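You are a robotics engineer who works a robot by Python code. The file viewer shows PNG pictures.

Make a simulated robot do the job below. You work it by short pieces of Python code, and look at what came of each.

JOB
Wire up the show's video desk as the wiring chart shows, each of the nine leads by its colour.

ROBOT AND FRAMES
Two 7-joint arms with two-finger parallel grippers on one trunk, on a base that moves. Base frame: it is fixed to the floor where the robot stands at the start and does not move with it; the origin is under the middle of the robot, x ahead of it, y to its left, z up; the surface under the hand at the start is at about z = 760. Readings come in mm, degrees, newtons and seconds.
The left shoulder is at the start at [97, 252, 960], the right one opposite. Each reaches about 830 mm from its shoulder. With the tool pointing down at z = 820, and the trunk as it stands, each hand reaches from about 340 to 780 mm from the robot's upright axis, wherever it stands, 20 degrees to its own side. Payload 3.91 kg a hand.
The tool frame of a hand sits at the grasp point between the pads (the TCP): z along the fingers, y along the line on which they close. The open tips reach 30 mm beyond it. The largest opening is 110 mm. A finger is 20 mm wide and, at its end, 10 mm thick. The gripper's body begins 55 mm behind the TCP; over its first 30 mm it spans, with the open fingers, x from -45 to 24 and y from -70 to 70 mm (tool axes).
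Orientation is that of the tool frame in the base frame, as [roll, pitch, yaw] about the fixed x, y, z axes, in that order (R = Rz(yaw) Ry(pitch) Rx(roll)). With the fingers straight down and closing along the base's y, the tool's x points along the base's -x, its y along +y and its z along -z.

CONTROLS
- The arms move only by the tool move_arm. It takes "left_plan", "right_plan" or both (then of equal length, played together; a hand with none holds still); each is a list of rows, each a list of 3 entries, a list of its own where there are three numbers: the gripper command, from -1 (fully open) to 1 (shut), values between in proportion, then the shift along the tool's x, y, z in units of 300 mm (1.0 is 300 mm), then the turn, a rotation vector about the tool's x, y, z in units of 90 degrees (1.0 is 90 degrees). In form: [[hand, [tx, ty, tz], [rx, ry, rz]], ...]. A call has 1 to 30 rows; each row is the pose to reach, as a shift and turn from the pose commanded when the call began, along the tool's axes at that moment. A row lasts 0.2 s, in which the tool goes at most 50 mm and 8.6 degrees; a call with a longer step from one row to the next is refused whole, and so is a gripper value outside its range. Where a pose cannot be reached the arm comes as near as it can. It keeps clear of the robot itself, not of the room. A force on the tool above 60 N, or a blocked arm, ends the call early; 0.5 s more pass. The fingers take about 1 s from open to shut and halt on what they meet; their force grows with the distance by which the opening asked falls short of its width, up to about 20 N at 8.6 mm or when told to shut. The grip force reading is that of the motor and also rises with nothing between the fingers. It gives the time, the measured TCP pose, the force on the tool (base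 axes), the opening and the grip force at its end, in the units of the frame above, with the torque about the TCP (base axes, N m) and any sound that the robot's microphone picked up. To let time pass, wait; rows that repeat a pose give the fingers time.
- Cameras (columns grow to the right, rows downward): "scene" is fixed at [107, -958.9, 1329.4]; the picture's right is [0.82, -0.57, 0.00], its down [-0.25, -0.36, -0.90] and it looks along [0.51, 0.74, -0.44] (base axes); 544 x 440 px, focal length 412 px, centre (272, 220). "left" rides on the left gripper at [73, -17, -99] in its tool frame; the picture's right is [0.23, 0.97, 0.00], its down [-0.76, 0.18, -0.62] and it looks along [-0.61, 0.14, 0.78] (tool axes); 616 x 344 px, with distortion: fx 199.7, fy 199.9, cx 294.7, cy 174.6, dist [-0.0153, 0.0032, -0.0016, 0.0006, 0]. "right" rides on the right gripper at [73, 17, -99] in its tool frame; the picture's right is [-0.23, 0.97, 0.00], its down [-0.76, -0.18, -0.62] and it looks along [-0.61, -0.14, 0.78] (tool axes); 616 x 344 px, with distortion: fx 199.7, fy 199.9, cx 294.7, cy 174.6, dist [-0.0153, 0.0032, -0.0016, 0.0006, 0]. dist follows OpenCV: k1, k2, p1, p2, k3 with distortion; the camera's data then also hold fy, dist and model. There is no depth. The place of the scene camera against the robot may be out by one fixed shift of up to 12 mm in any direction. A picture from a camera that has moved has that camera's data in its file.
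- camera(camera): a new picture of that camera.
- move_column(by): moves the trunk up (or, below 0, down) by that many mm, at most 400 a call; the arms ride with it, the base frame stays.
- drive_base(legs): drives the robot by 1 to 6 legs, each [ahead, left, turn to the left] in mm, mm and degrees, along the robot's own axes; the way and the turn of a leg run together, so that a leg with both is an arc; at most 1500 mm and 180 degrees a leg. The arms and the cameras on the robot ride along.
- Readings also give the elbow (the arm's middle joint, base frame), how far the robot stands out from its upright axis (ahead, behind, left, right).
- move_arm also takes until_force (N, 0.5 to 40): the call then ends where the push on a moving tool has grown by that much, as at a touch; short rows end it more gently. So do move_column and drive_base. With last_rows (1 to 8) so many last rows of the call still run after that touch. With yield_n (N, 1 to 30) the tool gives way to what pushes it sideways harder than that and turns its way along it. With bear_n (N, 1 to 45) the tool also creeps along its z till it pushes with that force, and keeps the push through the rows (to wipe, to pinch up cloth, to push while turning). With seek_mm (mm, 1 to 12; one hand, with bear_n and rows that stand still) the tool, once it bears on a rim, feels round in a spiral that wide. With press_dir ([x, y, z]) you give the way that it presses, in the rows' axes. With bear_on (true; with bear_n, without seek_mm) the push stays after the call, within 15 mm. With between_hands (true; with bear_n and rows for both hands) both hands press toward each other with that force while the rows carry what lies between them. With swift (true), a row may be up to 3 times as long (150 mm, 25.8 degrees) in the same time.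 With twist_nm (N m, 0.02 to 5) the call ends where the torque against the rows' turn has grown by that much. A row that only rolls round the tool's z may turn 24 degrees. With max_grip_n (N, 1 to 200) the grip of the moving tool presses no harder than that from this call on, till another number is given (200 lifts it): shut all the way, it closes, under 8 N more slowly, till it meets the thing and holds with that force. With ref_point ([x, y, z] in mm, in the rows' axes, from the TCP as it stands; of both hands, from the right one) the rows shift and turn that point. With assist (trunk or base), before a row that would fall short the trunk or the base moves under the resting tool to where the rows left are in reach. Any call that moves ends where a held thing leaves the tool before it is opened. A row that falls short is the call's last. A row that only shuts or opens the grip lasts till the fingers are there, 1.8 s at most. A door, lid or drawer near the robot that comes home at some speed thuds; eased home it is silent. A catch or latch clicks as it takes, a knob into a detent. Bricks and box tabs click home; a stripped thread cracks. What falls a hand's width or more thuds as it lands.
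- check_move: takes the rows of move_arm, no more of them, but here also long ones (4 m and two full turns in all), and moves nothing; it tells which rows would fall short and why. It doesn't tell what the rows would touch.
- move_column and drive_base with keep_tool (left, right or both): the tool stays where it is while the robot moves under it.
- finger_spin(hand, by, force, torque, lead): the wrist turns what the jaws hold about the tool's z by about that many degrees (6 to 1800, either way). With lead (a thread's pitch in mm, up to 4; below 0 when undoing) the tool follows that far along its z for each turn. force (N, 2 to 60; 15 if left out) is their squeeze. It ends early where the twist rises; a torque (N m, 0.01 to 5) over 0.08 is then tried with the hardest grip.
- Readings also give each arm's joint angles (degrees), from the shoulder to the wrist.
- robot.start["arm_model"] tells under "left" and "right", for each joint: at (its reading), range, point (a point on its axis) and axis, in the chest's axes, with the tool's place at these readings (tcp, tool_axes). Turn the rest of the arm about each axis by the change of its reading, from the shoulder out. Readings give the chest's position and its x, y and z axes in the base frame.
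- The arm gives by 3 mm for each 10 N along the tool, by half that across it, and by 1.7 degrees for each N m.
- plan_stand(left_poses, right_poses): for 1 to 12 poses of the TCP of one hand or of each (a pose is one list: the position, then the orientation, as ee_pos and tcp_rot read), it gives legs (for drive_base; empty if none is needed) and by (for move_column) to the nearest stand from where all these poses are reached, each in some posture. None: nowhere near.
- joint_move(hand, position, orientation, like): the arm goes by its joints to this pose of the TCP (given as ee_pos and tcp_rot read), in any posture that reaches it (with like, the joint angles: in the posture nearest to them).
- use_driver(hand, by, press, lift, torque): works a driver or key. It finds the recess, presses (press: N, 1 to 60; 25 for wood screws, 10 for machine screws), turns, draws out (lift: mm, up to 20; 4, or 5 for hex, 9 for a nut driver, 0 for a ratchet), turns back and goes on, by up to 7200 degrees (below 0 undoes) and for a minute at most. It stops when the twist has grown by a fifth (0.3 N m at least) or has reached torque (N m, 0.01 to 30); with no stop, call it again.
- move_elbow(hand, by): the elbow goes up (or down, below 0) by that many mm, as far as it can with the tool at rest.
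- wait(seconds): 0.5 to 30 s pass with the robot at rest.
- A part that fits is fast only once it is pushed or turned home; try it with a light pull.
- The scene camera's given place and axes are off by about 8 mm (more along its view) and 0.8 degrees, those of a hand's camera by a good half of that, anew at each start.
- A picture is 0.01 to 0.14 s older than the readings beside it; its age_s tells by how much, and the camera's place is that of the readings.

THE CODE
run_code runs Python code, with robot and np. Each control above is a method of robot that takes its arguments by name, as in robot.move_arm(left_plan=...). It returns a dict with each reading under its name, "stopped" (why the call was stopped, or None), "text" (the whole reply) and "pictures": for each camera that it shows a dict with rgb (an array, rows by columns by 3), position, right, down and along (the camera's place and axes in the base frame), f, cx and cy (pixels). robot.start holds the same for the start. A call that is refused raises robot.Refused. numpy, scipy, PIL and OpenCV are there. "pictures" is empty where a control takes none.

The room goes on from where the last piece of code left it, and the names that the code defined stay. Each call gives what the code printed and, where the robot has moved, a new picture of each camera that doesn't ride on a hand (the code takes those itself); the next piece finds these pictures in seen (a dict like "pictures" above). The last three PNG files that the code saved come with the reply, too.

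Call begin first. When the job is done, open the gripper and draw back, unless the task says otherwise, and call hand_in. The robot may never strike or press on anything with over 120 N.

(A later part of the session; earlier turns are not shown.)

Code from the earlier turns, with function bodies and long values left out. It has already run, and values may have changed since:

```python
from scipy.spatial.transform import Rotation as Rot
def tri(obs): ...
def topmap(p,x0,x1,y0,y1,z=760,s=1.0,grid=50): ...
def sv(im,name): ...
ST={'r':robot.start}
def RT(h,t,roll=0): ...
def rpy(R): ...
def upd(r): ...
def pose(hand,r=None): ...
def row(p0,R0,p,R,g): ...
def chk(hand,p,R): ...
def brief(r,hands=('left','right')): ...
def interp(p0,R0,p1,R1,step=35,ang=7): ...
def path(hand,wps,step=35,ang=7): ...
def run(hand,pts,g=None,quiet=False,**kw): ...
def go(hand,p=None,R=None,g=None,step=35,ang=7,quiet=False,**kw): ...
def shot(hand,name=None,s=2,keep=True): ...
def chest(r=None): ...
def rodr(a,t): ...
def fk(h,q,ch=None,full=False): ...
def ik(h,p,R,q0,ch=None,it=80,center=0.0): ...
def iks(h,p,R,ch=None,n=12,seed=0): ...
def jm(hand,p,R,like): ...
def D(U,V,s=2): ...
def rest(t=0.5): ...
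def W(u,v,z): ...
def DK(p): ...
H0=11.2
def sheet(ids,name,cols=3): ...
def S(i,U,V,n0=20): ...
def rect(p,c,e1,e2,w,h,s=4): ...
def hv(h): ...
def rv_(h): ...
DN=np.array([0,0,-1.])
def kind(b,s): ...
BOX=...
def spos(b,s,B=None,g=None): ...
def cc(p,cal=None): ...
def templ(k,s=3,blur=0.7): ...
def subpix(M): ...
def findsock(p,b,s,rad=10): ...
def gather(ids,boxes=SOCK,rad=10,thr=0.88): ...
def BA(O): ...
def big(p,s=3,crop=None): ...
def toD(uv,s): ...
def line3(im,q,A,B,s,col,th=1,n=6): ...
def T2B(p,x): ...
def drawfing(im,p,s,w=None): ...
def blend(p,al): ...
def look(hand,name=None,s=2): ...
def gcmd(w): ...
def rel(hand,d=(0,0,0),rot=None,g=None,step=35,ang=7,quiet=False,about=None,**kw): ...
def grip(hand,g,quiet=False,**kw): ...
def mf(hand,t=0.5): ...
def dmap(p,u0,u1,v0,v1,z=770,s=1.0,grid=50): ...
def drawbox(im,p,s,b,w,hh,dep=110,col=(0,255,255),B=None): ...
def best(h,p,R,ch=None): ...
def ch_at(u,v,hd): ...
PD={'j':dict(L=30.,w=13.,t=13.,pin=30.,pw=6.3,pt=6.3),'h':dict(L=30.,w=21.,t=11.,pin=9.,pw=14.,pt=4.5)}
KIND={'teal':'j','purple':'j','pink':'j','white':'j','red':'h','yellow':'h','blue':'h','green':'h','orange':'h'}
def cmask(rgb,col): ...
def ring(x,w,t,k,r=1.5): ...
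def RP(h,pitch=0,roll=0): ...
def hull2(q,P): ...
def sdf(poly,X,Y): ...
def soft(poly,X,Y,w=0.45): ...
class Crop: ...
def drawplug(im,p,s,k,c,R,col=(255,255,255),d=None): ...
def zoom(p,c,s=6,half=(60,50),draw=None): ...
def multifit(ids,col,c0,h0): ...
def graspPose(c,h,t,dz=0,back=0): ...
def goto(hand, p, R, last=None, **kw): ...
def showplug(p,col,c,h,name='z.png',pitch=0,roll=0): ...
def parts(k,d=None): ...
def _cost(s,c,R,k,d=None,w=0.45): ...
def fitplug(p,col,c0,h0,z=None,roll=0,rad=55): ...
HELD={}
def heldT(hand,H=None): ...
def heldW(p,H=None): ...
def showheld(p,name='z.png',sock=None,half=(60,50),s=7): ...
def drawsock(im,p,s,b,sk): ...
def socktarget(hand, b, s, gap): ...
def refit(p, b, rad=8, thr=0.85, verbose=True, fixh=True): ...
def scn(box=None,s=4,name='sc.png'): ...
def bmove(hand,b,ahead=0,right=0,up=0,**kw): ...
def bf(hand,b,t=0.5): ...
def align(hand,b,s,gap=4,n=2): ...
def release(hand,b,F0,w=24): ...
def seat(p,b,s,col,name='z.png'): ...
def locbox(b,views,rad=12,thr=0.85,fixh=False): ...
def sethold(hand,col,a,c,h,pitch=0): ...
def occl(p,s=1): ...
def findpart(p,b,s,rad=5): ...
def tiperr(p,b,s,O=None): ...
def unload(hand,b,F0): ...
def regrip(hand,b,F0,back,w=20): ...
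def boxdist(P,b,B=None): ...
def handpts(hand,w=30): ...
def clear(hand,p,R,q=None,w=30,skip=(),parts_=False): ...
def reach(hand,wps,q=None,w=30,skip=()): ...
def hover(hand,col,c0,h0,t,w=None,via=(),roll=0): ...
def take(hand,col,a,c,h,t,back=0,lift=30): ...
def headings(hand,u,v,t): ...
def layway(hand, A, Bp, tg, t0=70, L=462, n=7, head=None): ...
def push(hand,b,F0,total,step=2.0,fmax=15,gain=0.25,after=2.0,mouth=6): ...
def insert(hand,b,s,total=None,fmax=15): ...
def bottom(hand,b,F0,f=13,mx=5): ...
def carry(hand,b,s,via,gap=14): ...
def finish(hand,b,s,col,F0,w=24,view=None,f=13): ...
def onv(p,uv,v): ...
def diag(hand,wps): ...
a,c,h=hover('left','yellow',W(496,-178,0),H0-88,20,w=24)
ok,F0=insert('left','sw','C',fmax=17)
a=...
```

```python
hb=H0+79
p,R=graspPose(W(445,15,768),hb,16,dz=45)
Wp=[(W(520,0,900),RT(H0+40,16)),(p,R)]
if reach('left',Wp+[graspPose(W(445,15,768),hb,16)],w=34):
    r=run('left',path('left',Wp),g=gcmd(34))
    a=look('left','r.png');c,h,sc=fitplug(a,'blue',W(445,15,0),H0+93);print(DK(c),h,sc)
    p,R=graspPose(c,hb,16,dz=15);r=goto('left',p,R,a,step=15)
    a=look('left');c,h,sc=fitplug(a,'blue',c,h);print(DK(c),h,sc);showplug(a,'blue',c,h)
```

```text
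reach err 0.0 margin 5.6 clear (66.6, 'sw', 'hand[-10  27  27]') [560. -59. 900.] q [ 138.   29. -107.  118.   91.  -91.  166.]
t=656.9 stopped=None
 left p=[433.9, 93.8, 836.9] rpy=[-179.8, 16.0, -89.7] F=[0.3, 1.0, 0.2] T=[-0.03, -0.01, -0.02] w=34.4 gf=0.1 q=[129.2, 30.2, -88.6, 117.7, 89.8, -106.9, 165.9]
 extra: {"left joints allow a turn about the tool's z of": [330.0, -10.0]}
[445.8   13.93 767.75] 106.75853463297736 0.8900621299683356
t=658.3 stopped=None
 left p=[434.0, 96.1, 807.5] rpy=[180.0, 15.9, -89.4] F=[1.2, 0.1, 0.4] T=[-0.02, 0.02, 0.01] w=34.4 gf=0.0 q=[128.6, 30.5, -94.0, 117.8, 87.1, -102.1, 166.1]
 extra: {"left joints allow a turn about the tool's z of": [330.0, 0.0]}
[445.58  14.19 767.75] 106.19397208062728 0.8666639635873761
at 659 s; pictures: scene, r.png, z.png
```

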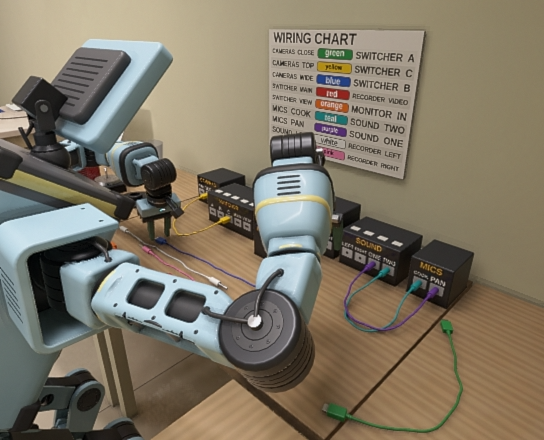

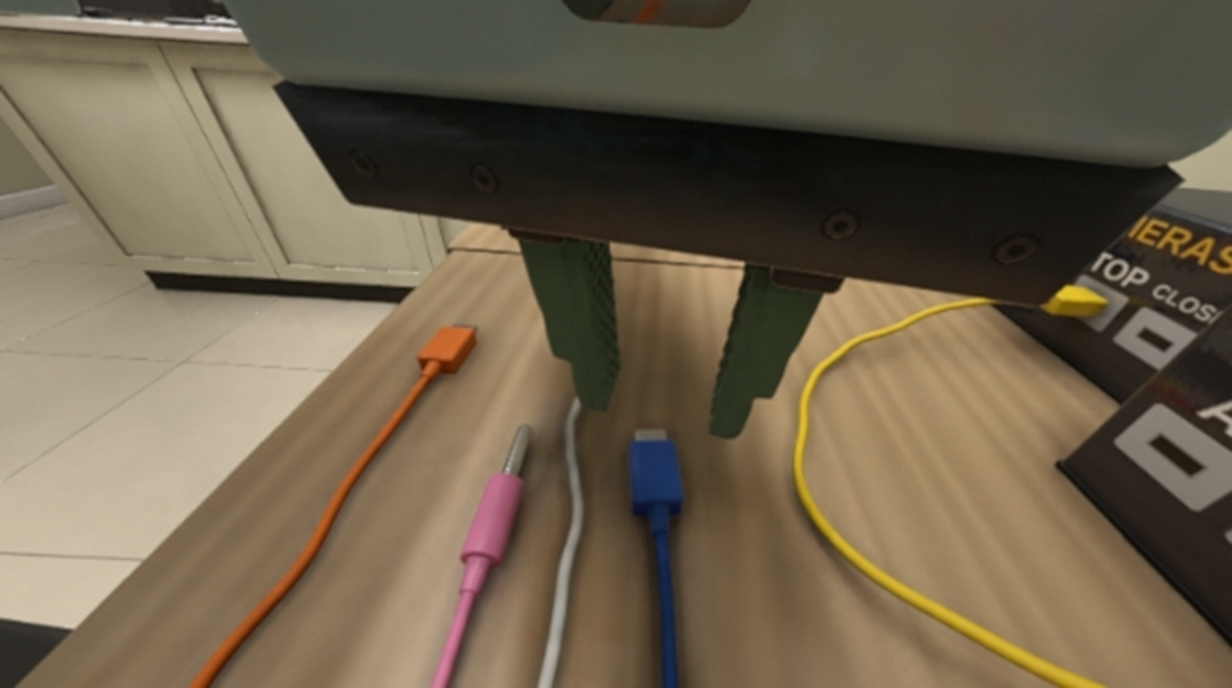

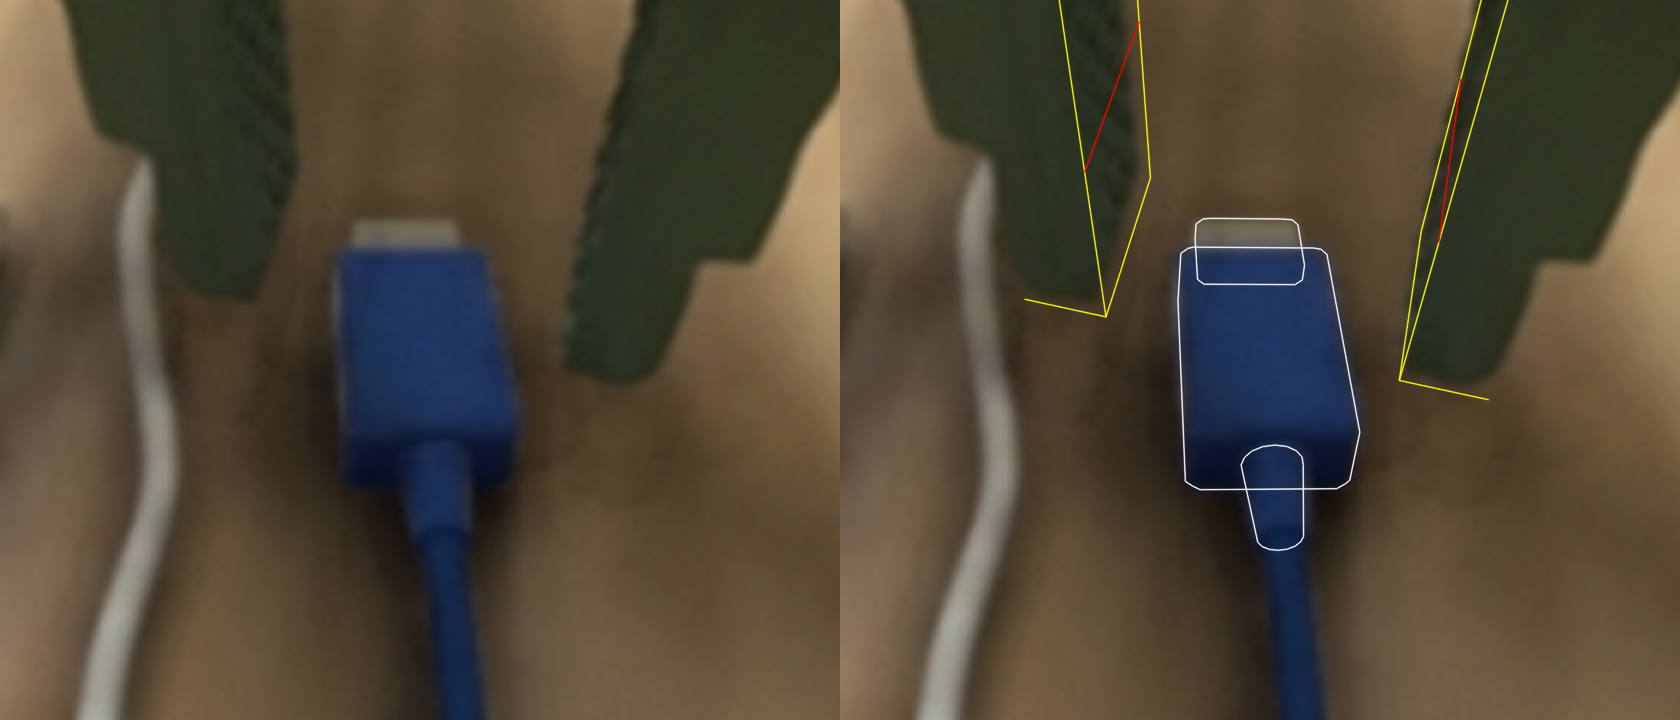

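```python
def refhold(p):
    H=HELD[p['hand']];k=KIND[H['col']];c,R=heldW(p)
    cr=Crop(p,H['col'],c,35)
    cr.wt=1-soft(hull2(cr.q,c+np.r_[ring(-21,9,9,'j'),ring(-45,9,9,'j')]@R.T),cr.X,cr.Y)
    xs=np.arange(-6,6.1,0.25);f=[cr.cost(c+R[:,0]*x,R,k) for x in xs];x=xs[int(np.argmin(f))]
    print('slide in hand %.1f'%x);return x
a=take('left','blue',a,c,hb,16);refhold(a);sv(showheld(a,None),'z0.png')
if 17<ST['r']['left_width']<21:
    a=carry('left','cam','W',[(W(480,130,860),RT(H0+70,16)),(W(570,215,860),RT(H0+35,16))])
```

```text
touch True dz -0.4
in tool [ 1.    0.4  24.98] dh 16.2 ahead 5.9
width 18.9
width 18.9
slide in hand -1.5
reach err 0.0 margin 9.1 clear (9.6, 'cam', 'hand[-10 -11  27]') [693. 178. 825.] q [128.  40. -91.  71.  83. -77.  32.]
(array([11.34, -0.52,  0.74]), array([-0.11,  0.03,  0.52]), 1) width 18.9
at 670 s; pictures: scene, z0.png, r.png, z.png
```

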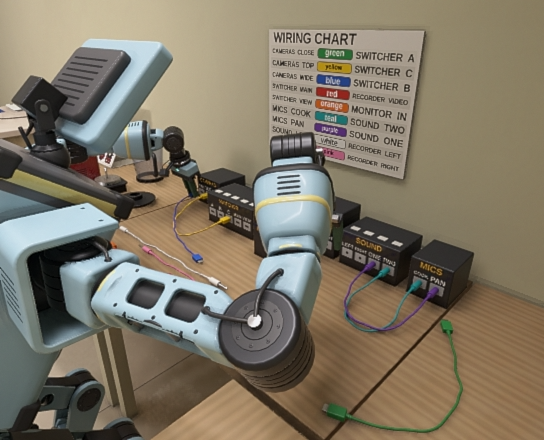

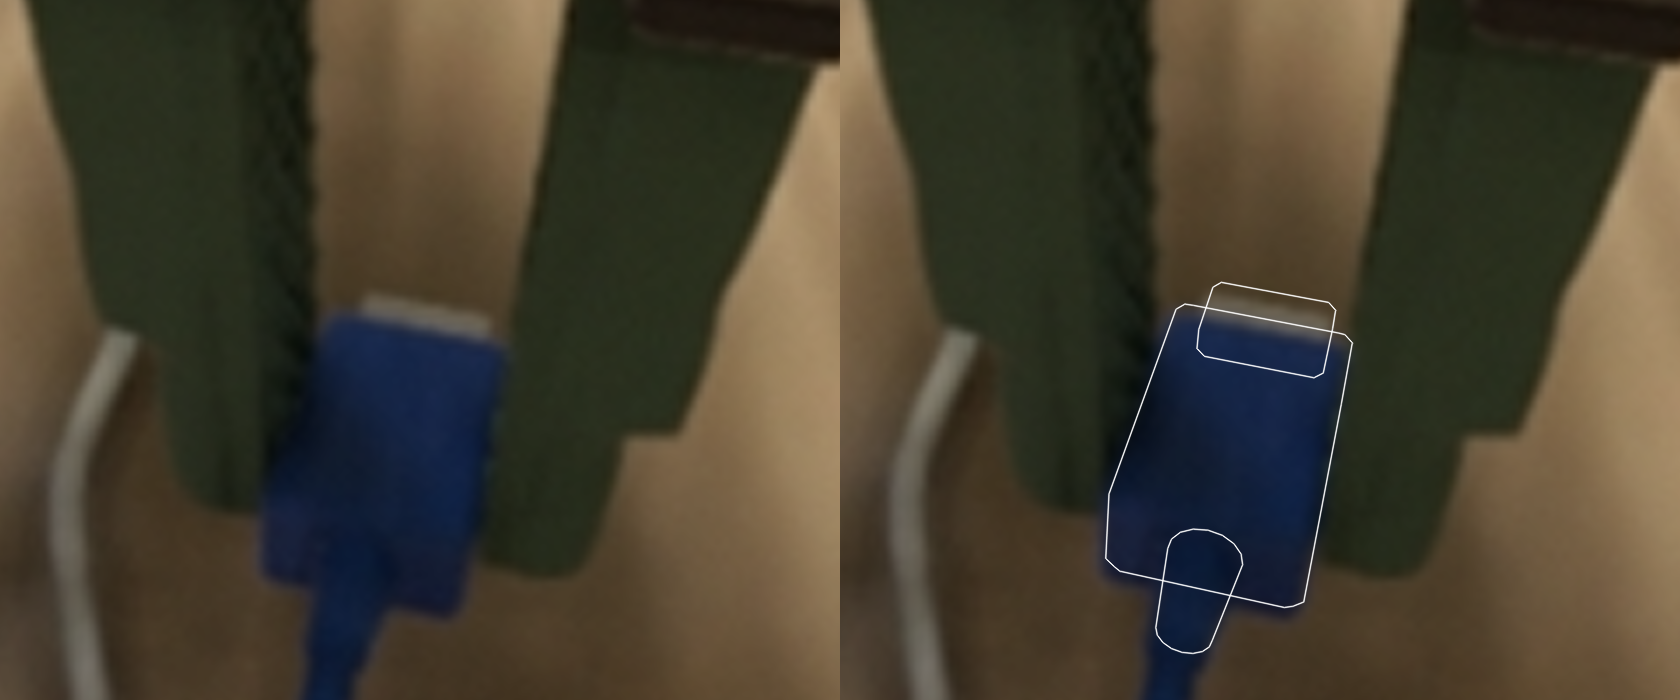

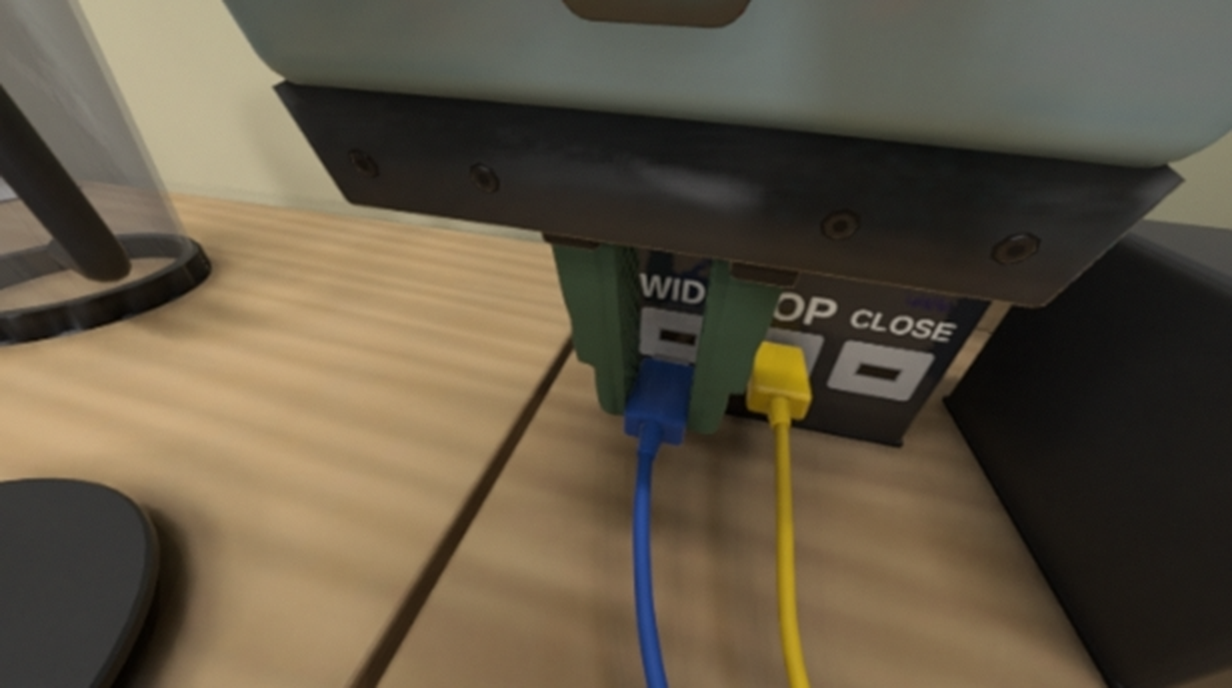

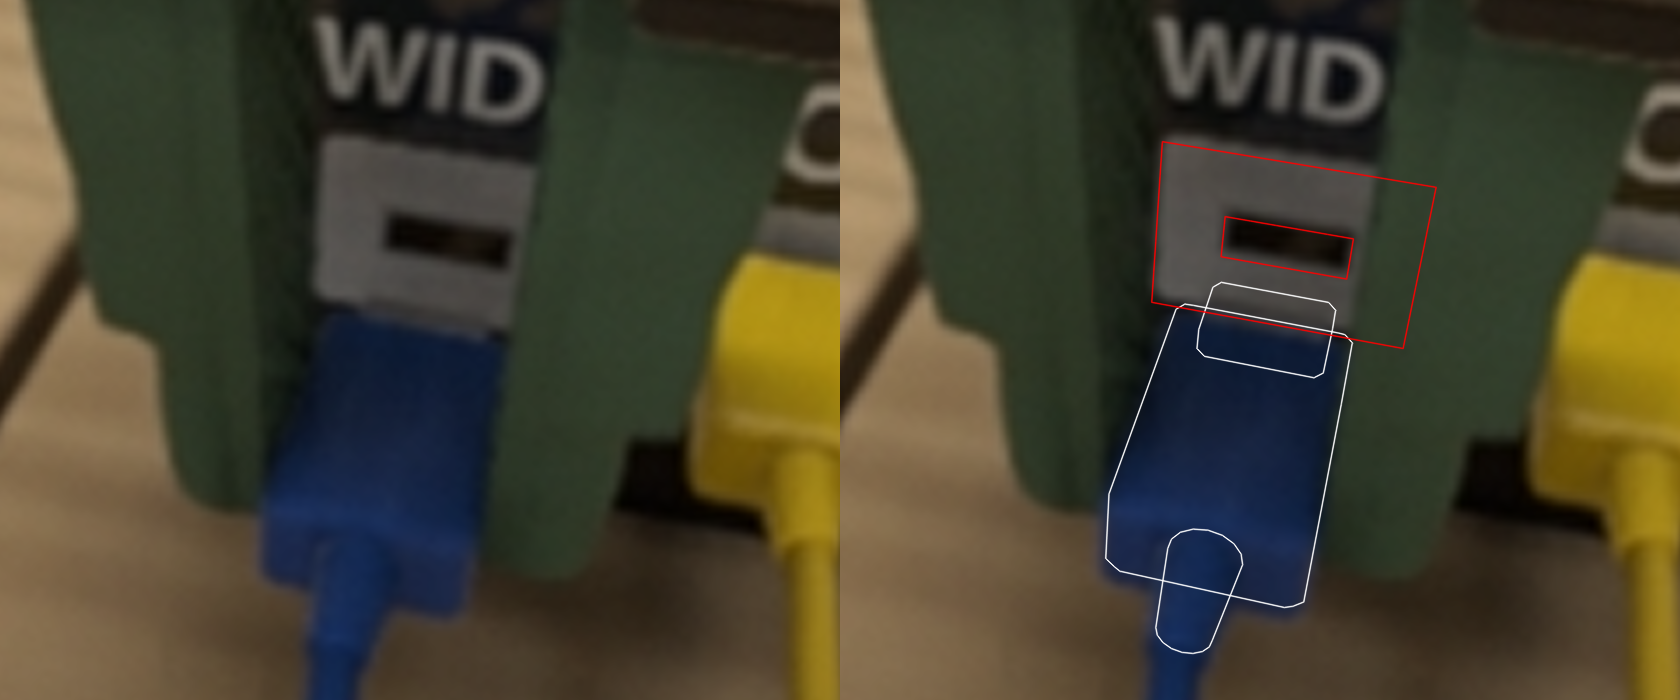

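```python
def slide(hand,x): HELD[hand]['c']=HELD[hand]['c']+heldT(hand)[1][:,0]*x
slide('left',-1.5)
ok,F0=insert('left','cam','W',fmax=17)
if ok:
    a=finish('left','cam','W','blue',F0,w=27)
    Wp=[(W(540,40,920),RT(H0-50,15)),(W(480,-90,890),RT(H0-95,15))]
    if reach('left',Wp,w=40):
        r=run('left',path('left',Wp),g=gcmd(40),quiet=True)
        a=look('left');sv(dmap(a,340,660,-350,50,z=768,s=2.5),'m1.png')
```

```text
err [12.92 -0.39  0.61] ang [-0.11  0.03  0.51] plates 1
err [ 5.1  -0.54 -0.63] ang [-0.08  0.02 -0.09] plates 1
err [ 5.13  0.58 -1.12] ang [-0.1  -0.02 -0.09] plates 1
t=675.2 stopped=stopped in row 5 (left hand): the force on the tool changed by as much as was asked; the commanded pose now lies on the row's line, as far along as the tool got
 left p=[644.6, 308.6, 825.7] rpy=[-180.0, 15.9, -168.9] F=[0.5, -0.9, -0.8] T=[-0.03, -0.03, 0.01] w=18.9 gf=20.5 q=[129.1, 40.0, -93.2, 71.5, 84.2, -76.1, 32.2]
 extra: {"left joints allow a turn about the tool's z of": [200.0, -140.0], 'stopped in row 5 (left hand)': "the force on the tool changed by as much as was asked; the commanded pose now lies on the row's line, as far along as the tool got"}
at mouth (array([-1.33, -0.29, -0.28]), array([-0.03,  0.  , -0.12]), 1)
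1/0.1:(-2.1 1.4 1.8)  2/0.4:(-3.5 1.5 0.5)  4/0.3:(-5.7 1.5 0.5)  5/1.2:(-6.1 0.7 0.7)  6/1.7:(-8.0 -0.1 0.1)  7/3.2:(-10.0 0.7 -0.9)  8/3.7:(-11.7 -0.5 1.4)  9/5.3:(-8.9 0.3 -1.0)['snap']  11/7.5:(-9.1 0.8 0.7)  12/7.7:(-9.1 -0.1 -1.0)
width 18.9 snap 9.4
tip (array([-9.02, -0.57, -0.04]), array([-0.03, -0.7 , -0.07]), 1)
bottom ['-8.6', '-12.9', '-13.5']
before opening [-2.09 -0.57 -1.99]
reach err 0.0 margin 29.6 clear (45.9, 'cam', 'hand[-10  50  27]') [659. 177. 893.] q [134.  47. -88.  83.  88. -85.  26.]
reach err 0.0 margin 28.5 clear (65.1, 'sw', 'hand[-10 -30  27]') [598. 117. 909.] q [130.  28. -82. 106. 101. -84. -16.]
at 699 s; pictures: scene, r.png, z.png, m1.png
```

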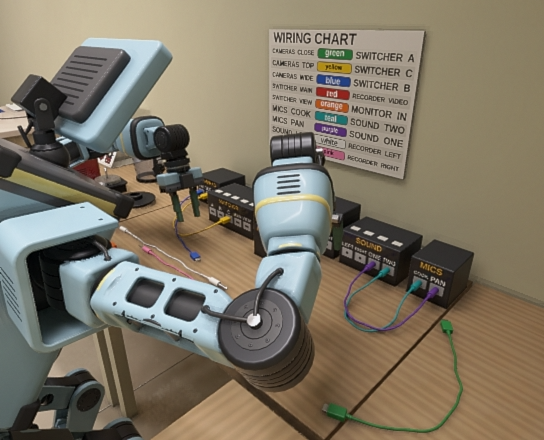

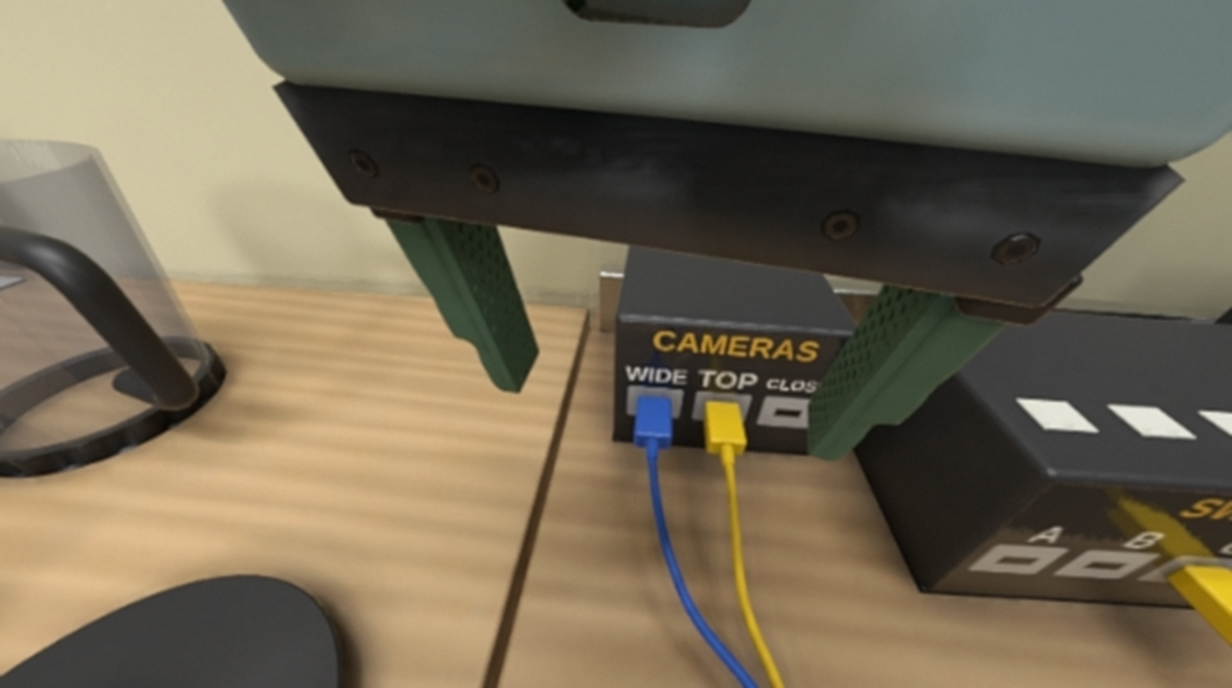

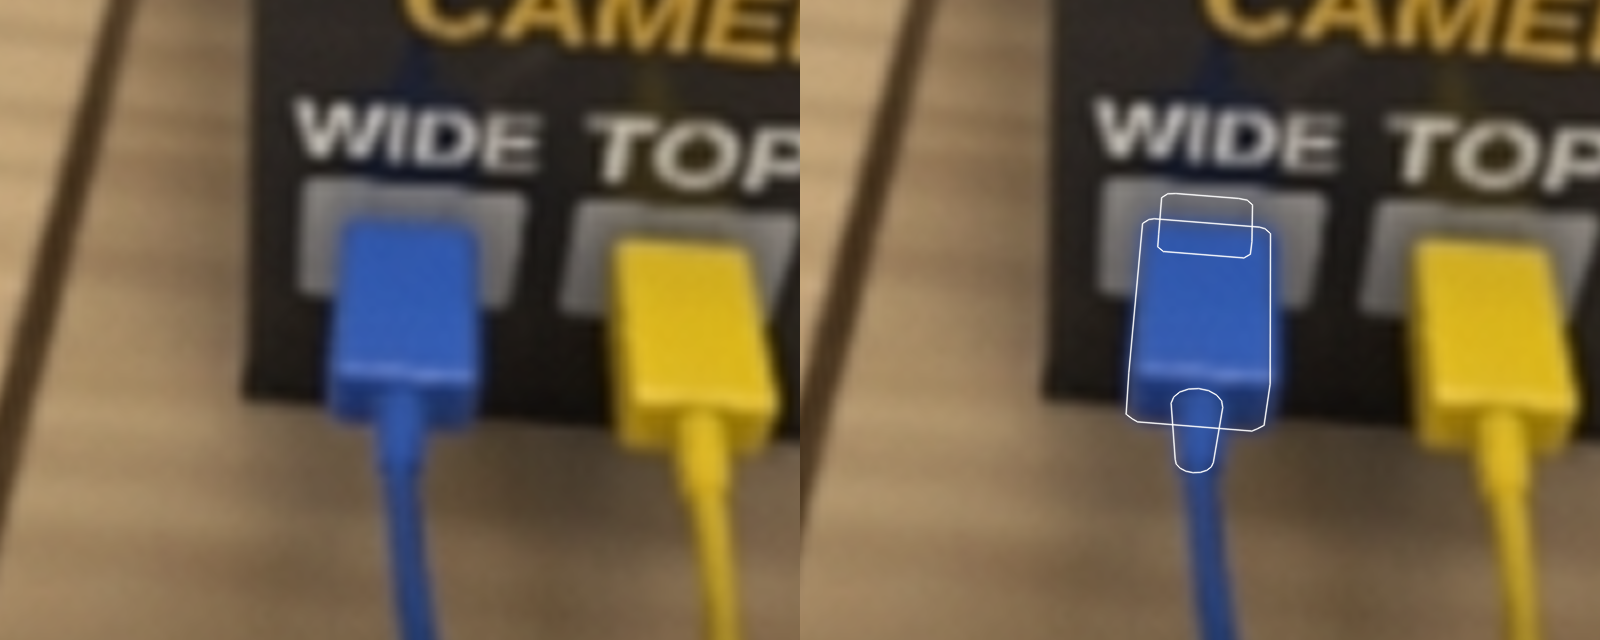

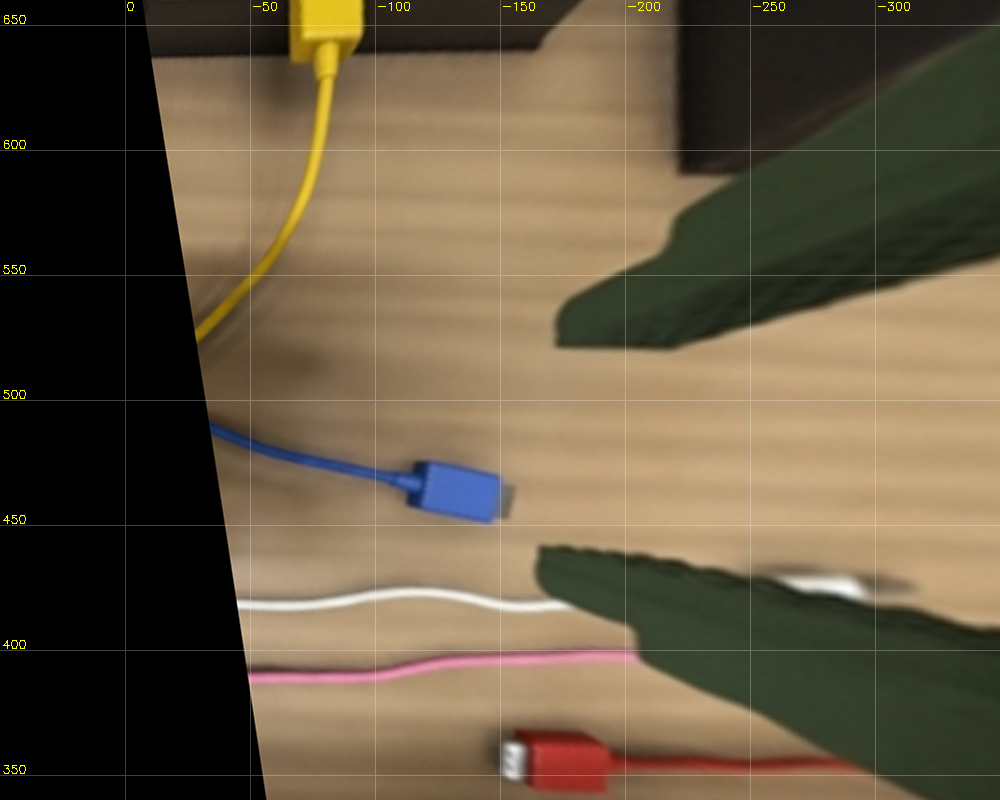

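```python
a,c,h=hover('left','blue',W(464,-131,0),H0-101,18,w=30)
if a is not None and ST['r']['left_ee_pos'][2]<815:
    a=take('left','blue',a,c,h,18);slide('left',refhold(a));sv(showheld(a,None),'z0.png')
    if 17<ST['r']['left_width']<21:
        a=carry('left','sw','B',[(W(510,-80,865),RT(H0-45,18))])
```

```text
reach err 0.0 margin 33.6 clear (104.8, 'mon', 'hand[-45  54 -57]') [ 465. -125.  842.] q [121.  25. -89. 106.  92. -73. -20.]
fit [ 462.78 -131.57  767.75] h -90.5 sc 0.92
reach err 0.0 margin 37.6 clear (104.6, 'mon', 'hand[-45  54 -57]') [ 465. -125.  824.] q [121.  25. -89. 106.  92. -74. -21.]
fit [ 463.53 -131.7   767.75] h -90.0 sc 0.90
touch True dz -0.4
in tool [ 1.82 -0.3  24.97] dh -0.6 ahead 5.9
width 19.1
width 19.1
slide in hand -0.5
reach err 0.0 margin 29.9 clear (8.3, 'sw', 'hand[-10  11  27]') [616. -27. 825.] q [129.  25. -92.  90.  76. -82.  67.]
(array([13.4 , -0.18, -1.38]), array([-0.16,  0.21,  0.28]), 2) width 19.2
at 713 s; pictures: scene, z0.png, r.png, z.png
```

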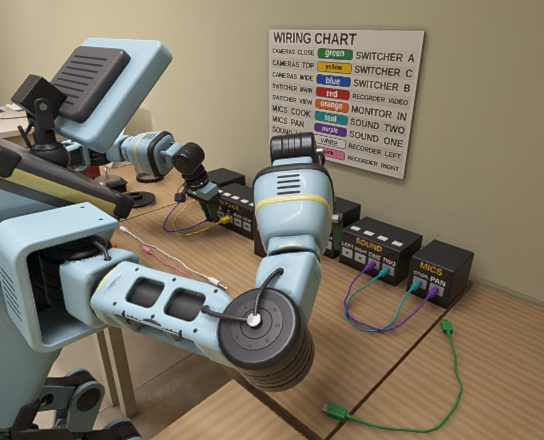

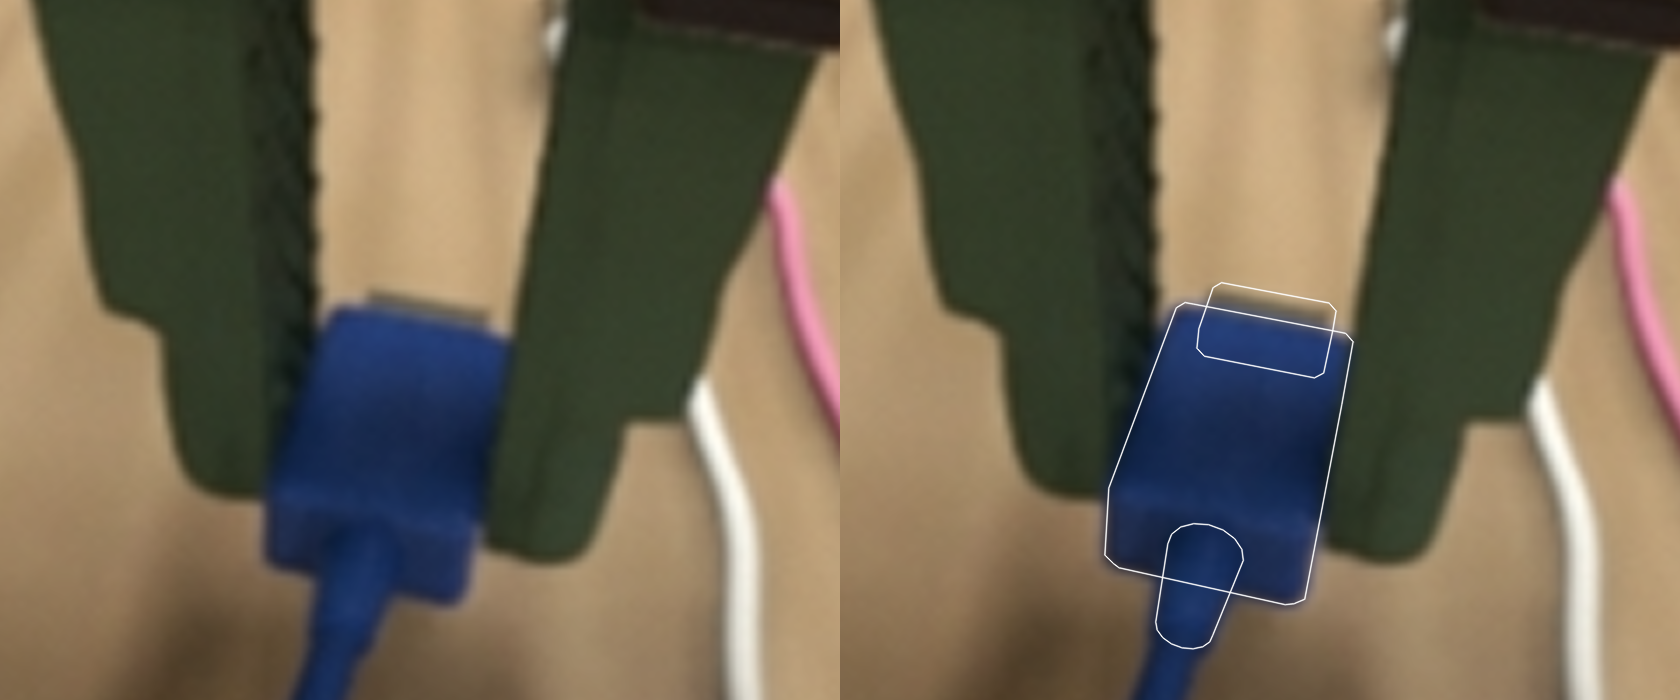

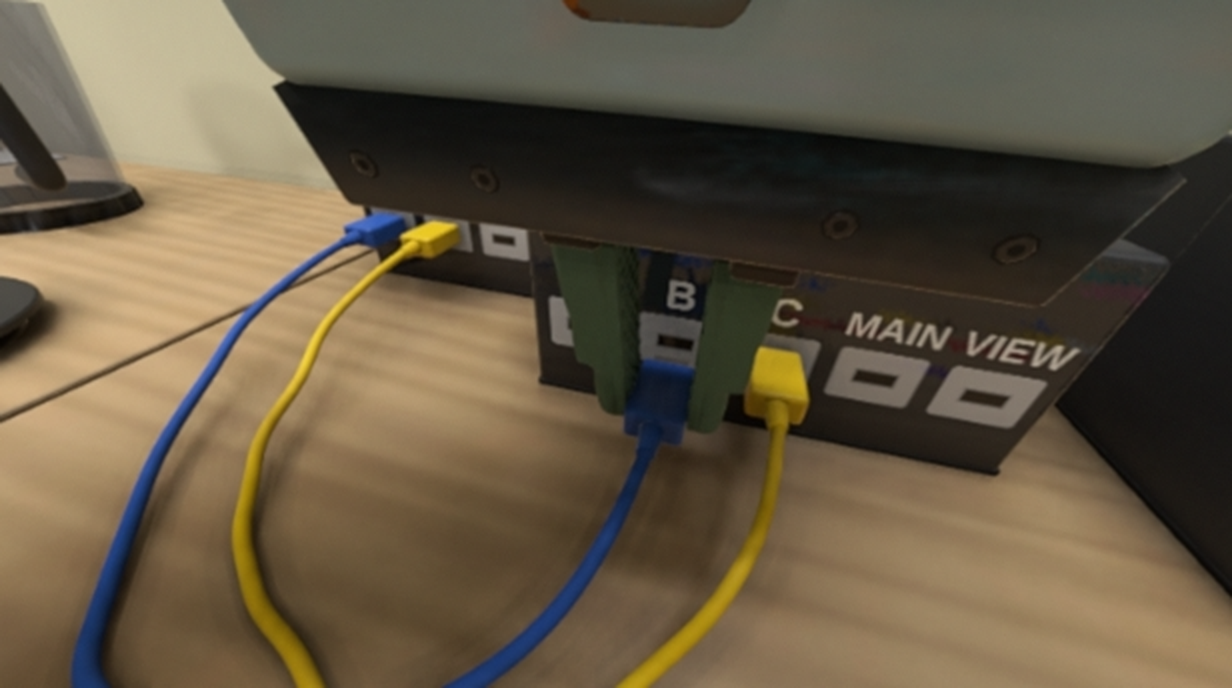

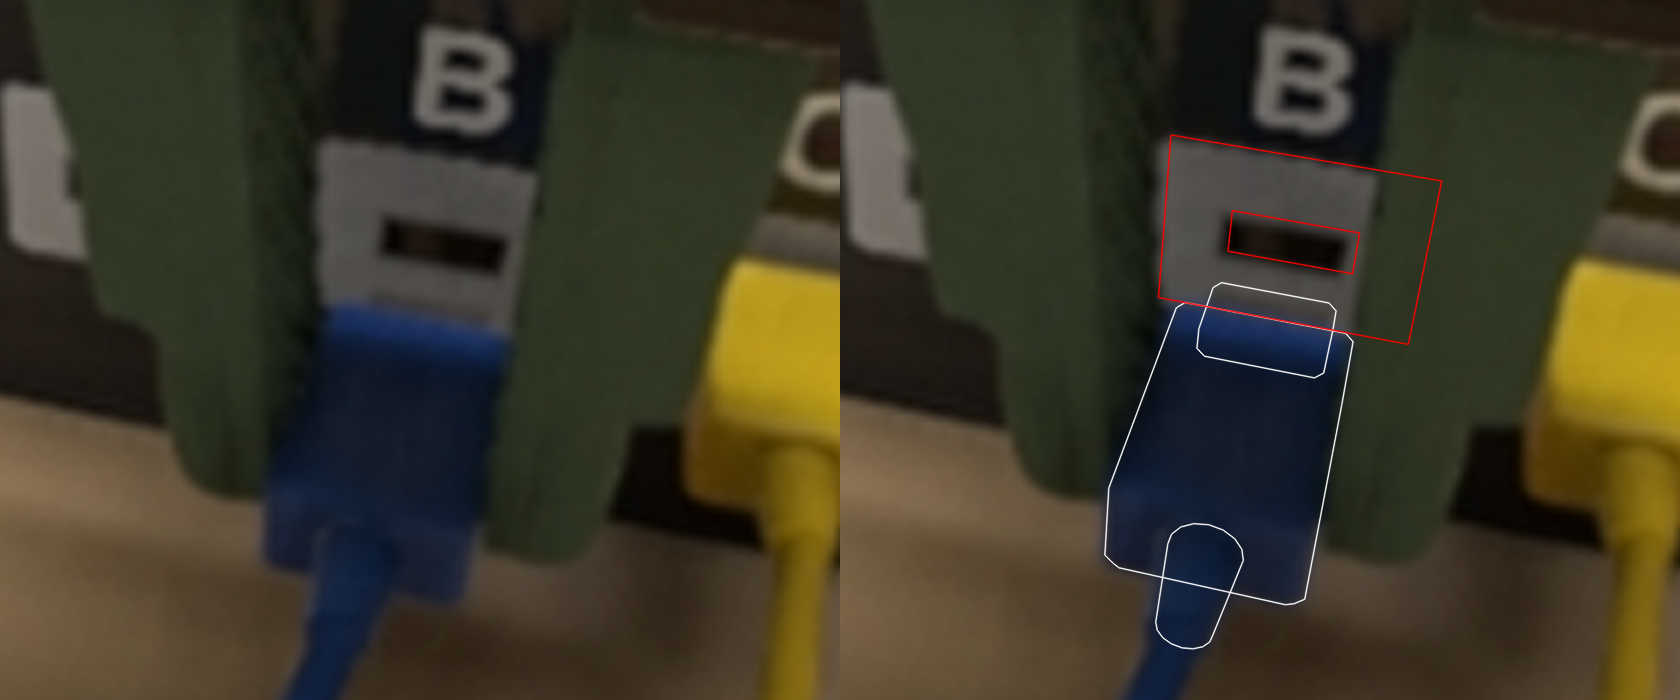

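```python
def tiperr(p,b,s,O=None):
    off,sc,fr=findpart(p,b,s);m='part %.2f %.2f'%(sc,fr)
    O=refit(p,b,verbose=False)
    if not(sc>0.93 and fr>(0.2 if O else 0.08)):
        off=np.mean([o[3] for o in O],0) if O else np.zeros(2);m=len(O)
    e=rv_(BOX[b][2]);f=hv(BOX[b][2])
    sk=spos(b,s)+e*off[0]+DN*off[1]
    c,R=heldW(p);tip=c+R[:,0]*(15+PD[KIND[HELD[p['hand']]['col']]]['pin'])
    d=sk-tip
    ang=Rot.from_matrix(RP(BOX[b][2])@R.T).as_rotvec(degrees=True)
    return np.array([d@f,d@e,d[2]]),ang,m,tip
ok,F0=insert('left','sw','B',fmax=17)
if ok:
    a=finish('left','sw','B','blue',F0,w=27,f=12.5);locbox('sw',[a])
    r=go('left',W(420,230,990),RT(H0,25),quiet=True)
```

```text
err [13.38 -0.89 -1.28] ang [-0.16  0.21  0.27] plates part 0.97 0.36
err [4.49 0.87 0.31] ang [-0.1   0.26  0.3 ] plates part 0.96 0.25
err [ 4.05 -0.01  0.28] ang [-0.12  0.2   0.34] plates part 0.96 0.24
t=717.4 stopped=stopped in row 3 (left hand): the force on the tool changed by as much as was asked; the commanded pose now lies on the row's line, as far along as the tool got
 left p=[605.1, 92.4, 823.5] rpy=[179.9, 18.0, -168.1] F=[-0.1, 0.3, 0.1] T=[-0.03, 0.05, -0.03] w=19.2 gf=19.5 q=[130.1, 26.1, -93.5, 92.2, 76.9, -81.1, 68.1]
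 extra: {"left joints allow a turn about the tool's z of": [240.0, -120.0], 'stopped in row 3 (left hand)': "the force on the tool changed by as much as was asked; the commanded pose now lies on the row's line, as far along as the tool got"}
at mouth (array([ 1.04,  0.36, -1.07]), array([-0.08,  0.36,  0.25]), 2)
1/-0.2:(-0.1 -0.2 0.6)  2/1.1:(-2.1 -0.2 0.2)  4/1.6:(-3.0 -0.5 -0.3)  5/3.0:(-5.6 -0.4 0.3)  6/3.0:(-5.6 -0.9 0.0)  7/3.7:(-7.5 -1.1 -0.0)  8/4.1:(-8.3 -0.1 0.3)  10/4.5:(-9.8 0.6 0.1)  11/6.1:(-8.7 1.0 0.1)  12/8.1:(-9.1 -0.4 0.5)['snap']  13/8.3:(-9.3 -0.9 -1.4)  14/8.4:(-11.1 -1.1 0.9)
width 18.9 snap 11.999999999999998
tip (array([-7.23,  1.23, -1.76]), array([-0.04, -0.51,  0.27]), 2)
bottom ['-11.3', '-12.8']
before opening [-2.25  1.28  0.17]
reach err 0.0 margin 26.3 clear (39.5, 'sw', 'hand[-10  60  27]') [581. -27. 894.] q [136.  29. -87.  99.  87. -89.  61.]
sw face [642.09 -65.14] h 12.2 n 2 res 0.20 | from start [-0.32  0.28] 0.4 mm 0.0 deg
at 741 s; pictures: scene, r.png, z.png
```

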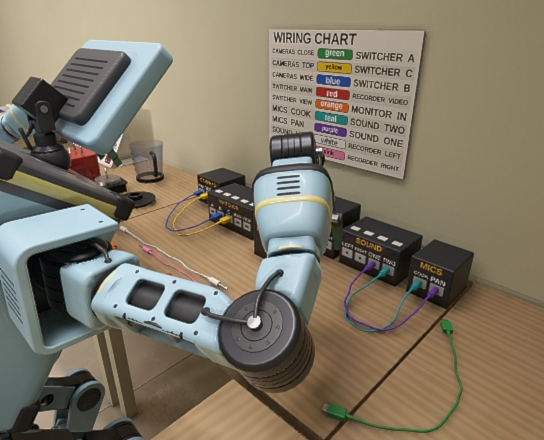

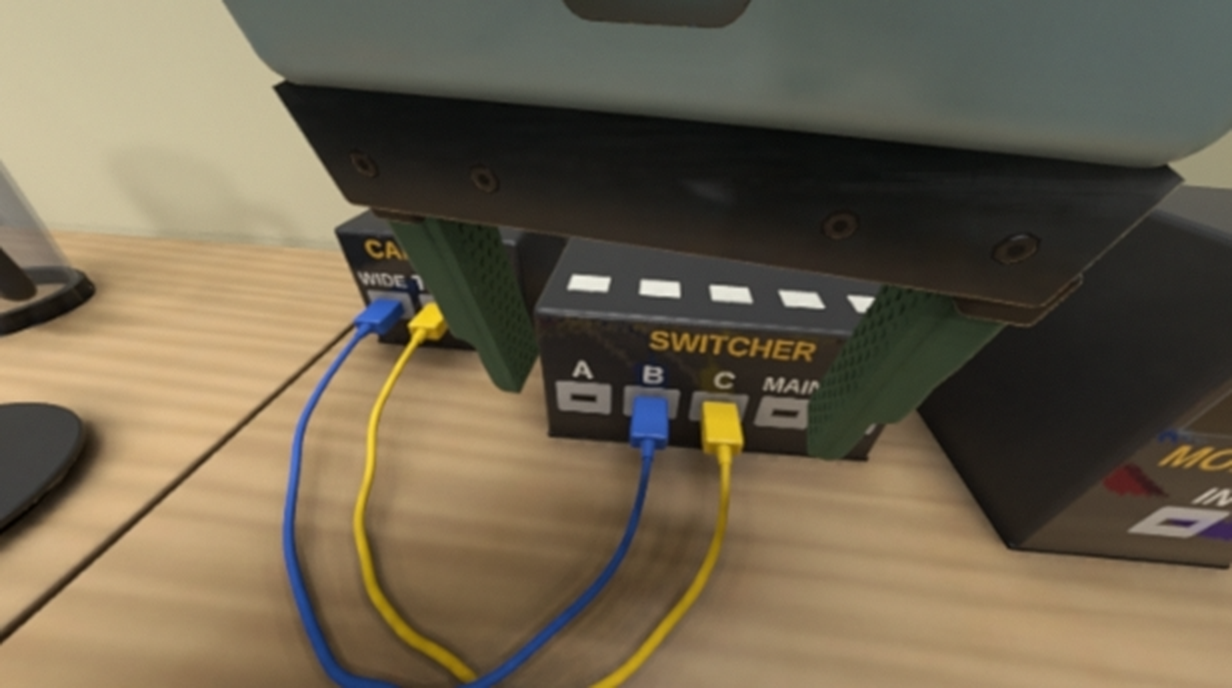

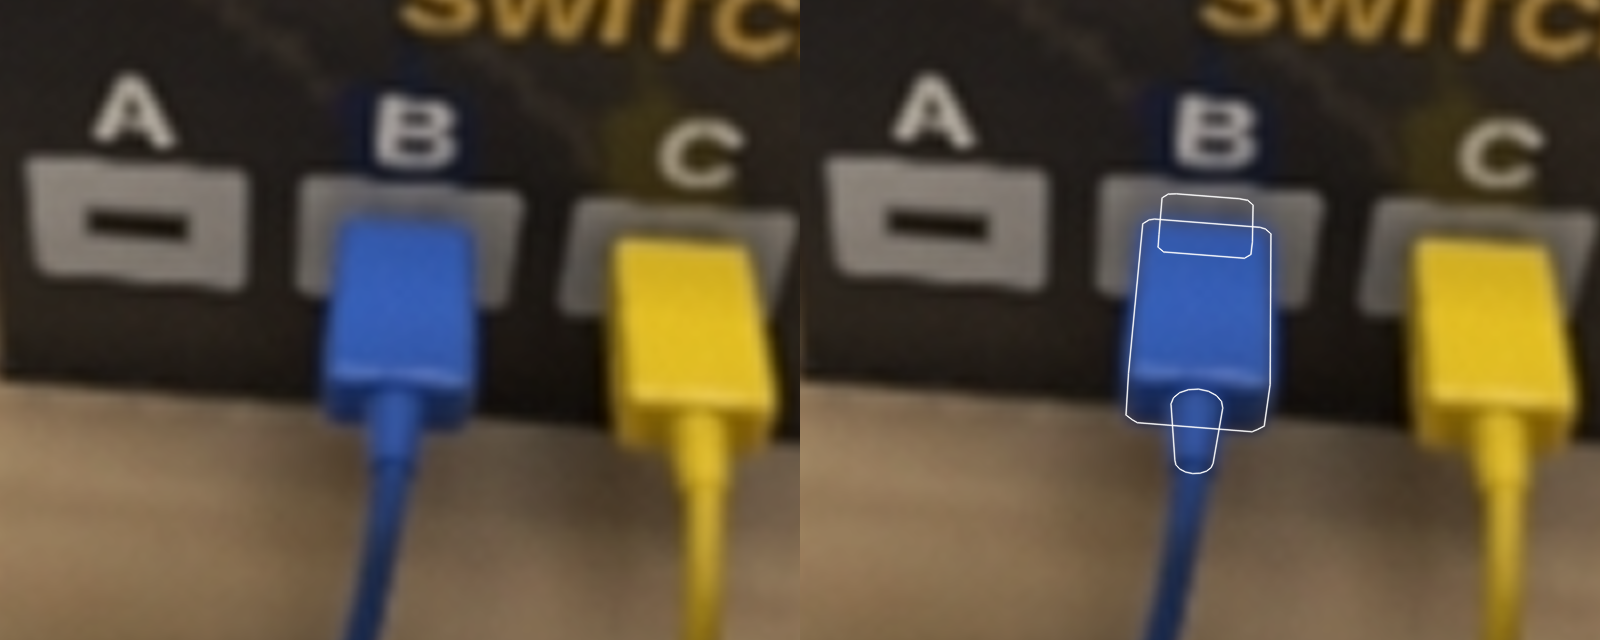

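```python
p=scn(None,3)
a=look('right','r.png')
im=dmap(a,250,850,-900,-150,z=766,s=1.3)
sv(im,'m.png')
print(ST['r']['right_joint angles'],DK(pose('right')[0]))
```

```text
[122.9, 79.3, -56.3, 118.2, 95.8, -93.9, 19.5] [ 471.67 -518.49  978.8 ]
at 741 s; pictures: scene, sc.png, r.png, m.png
```

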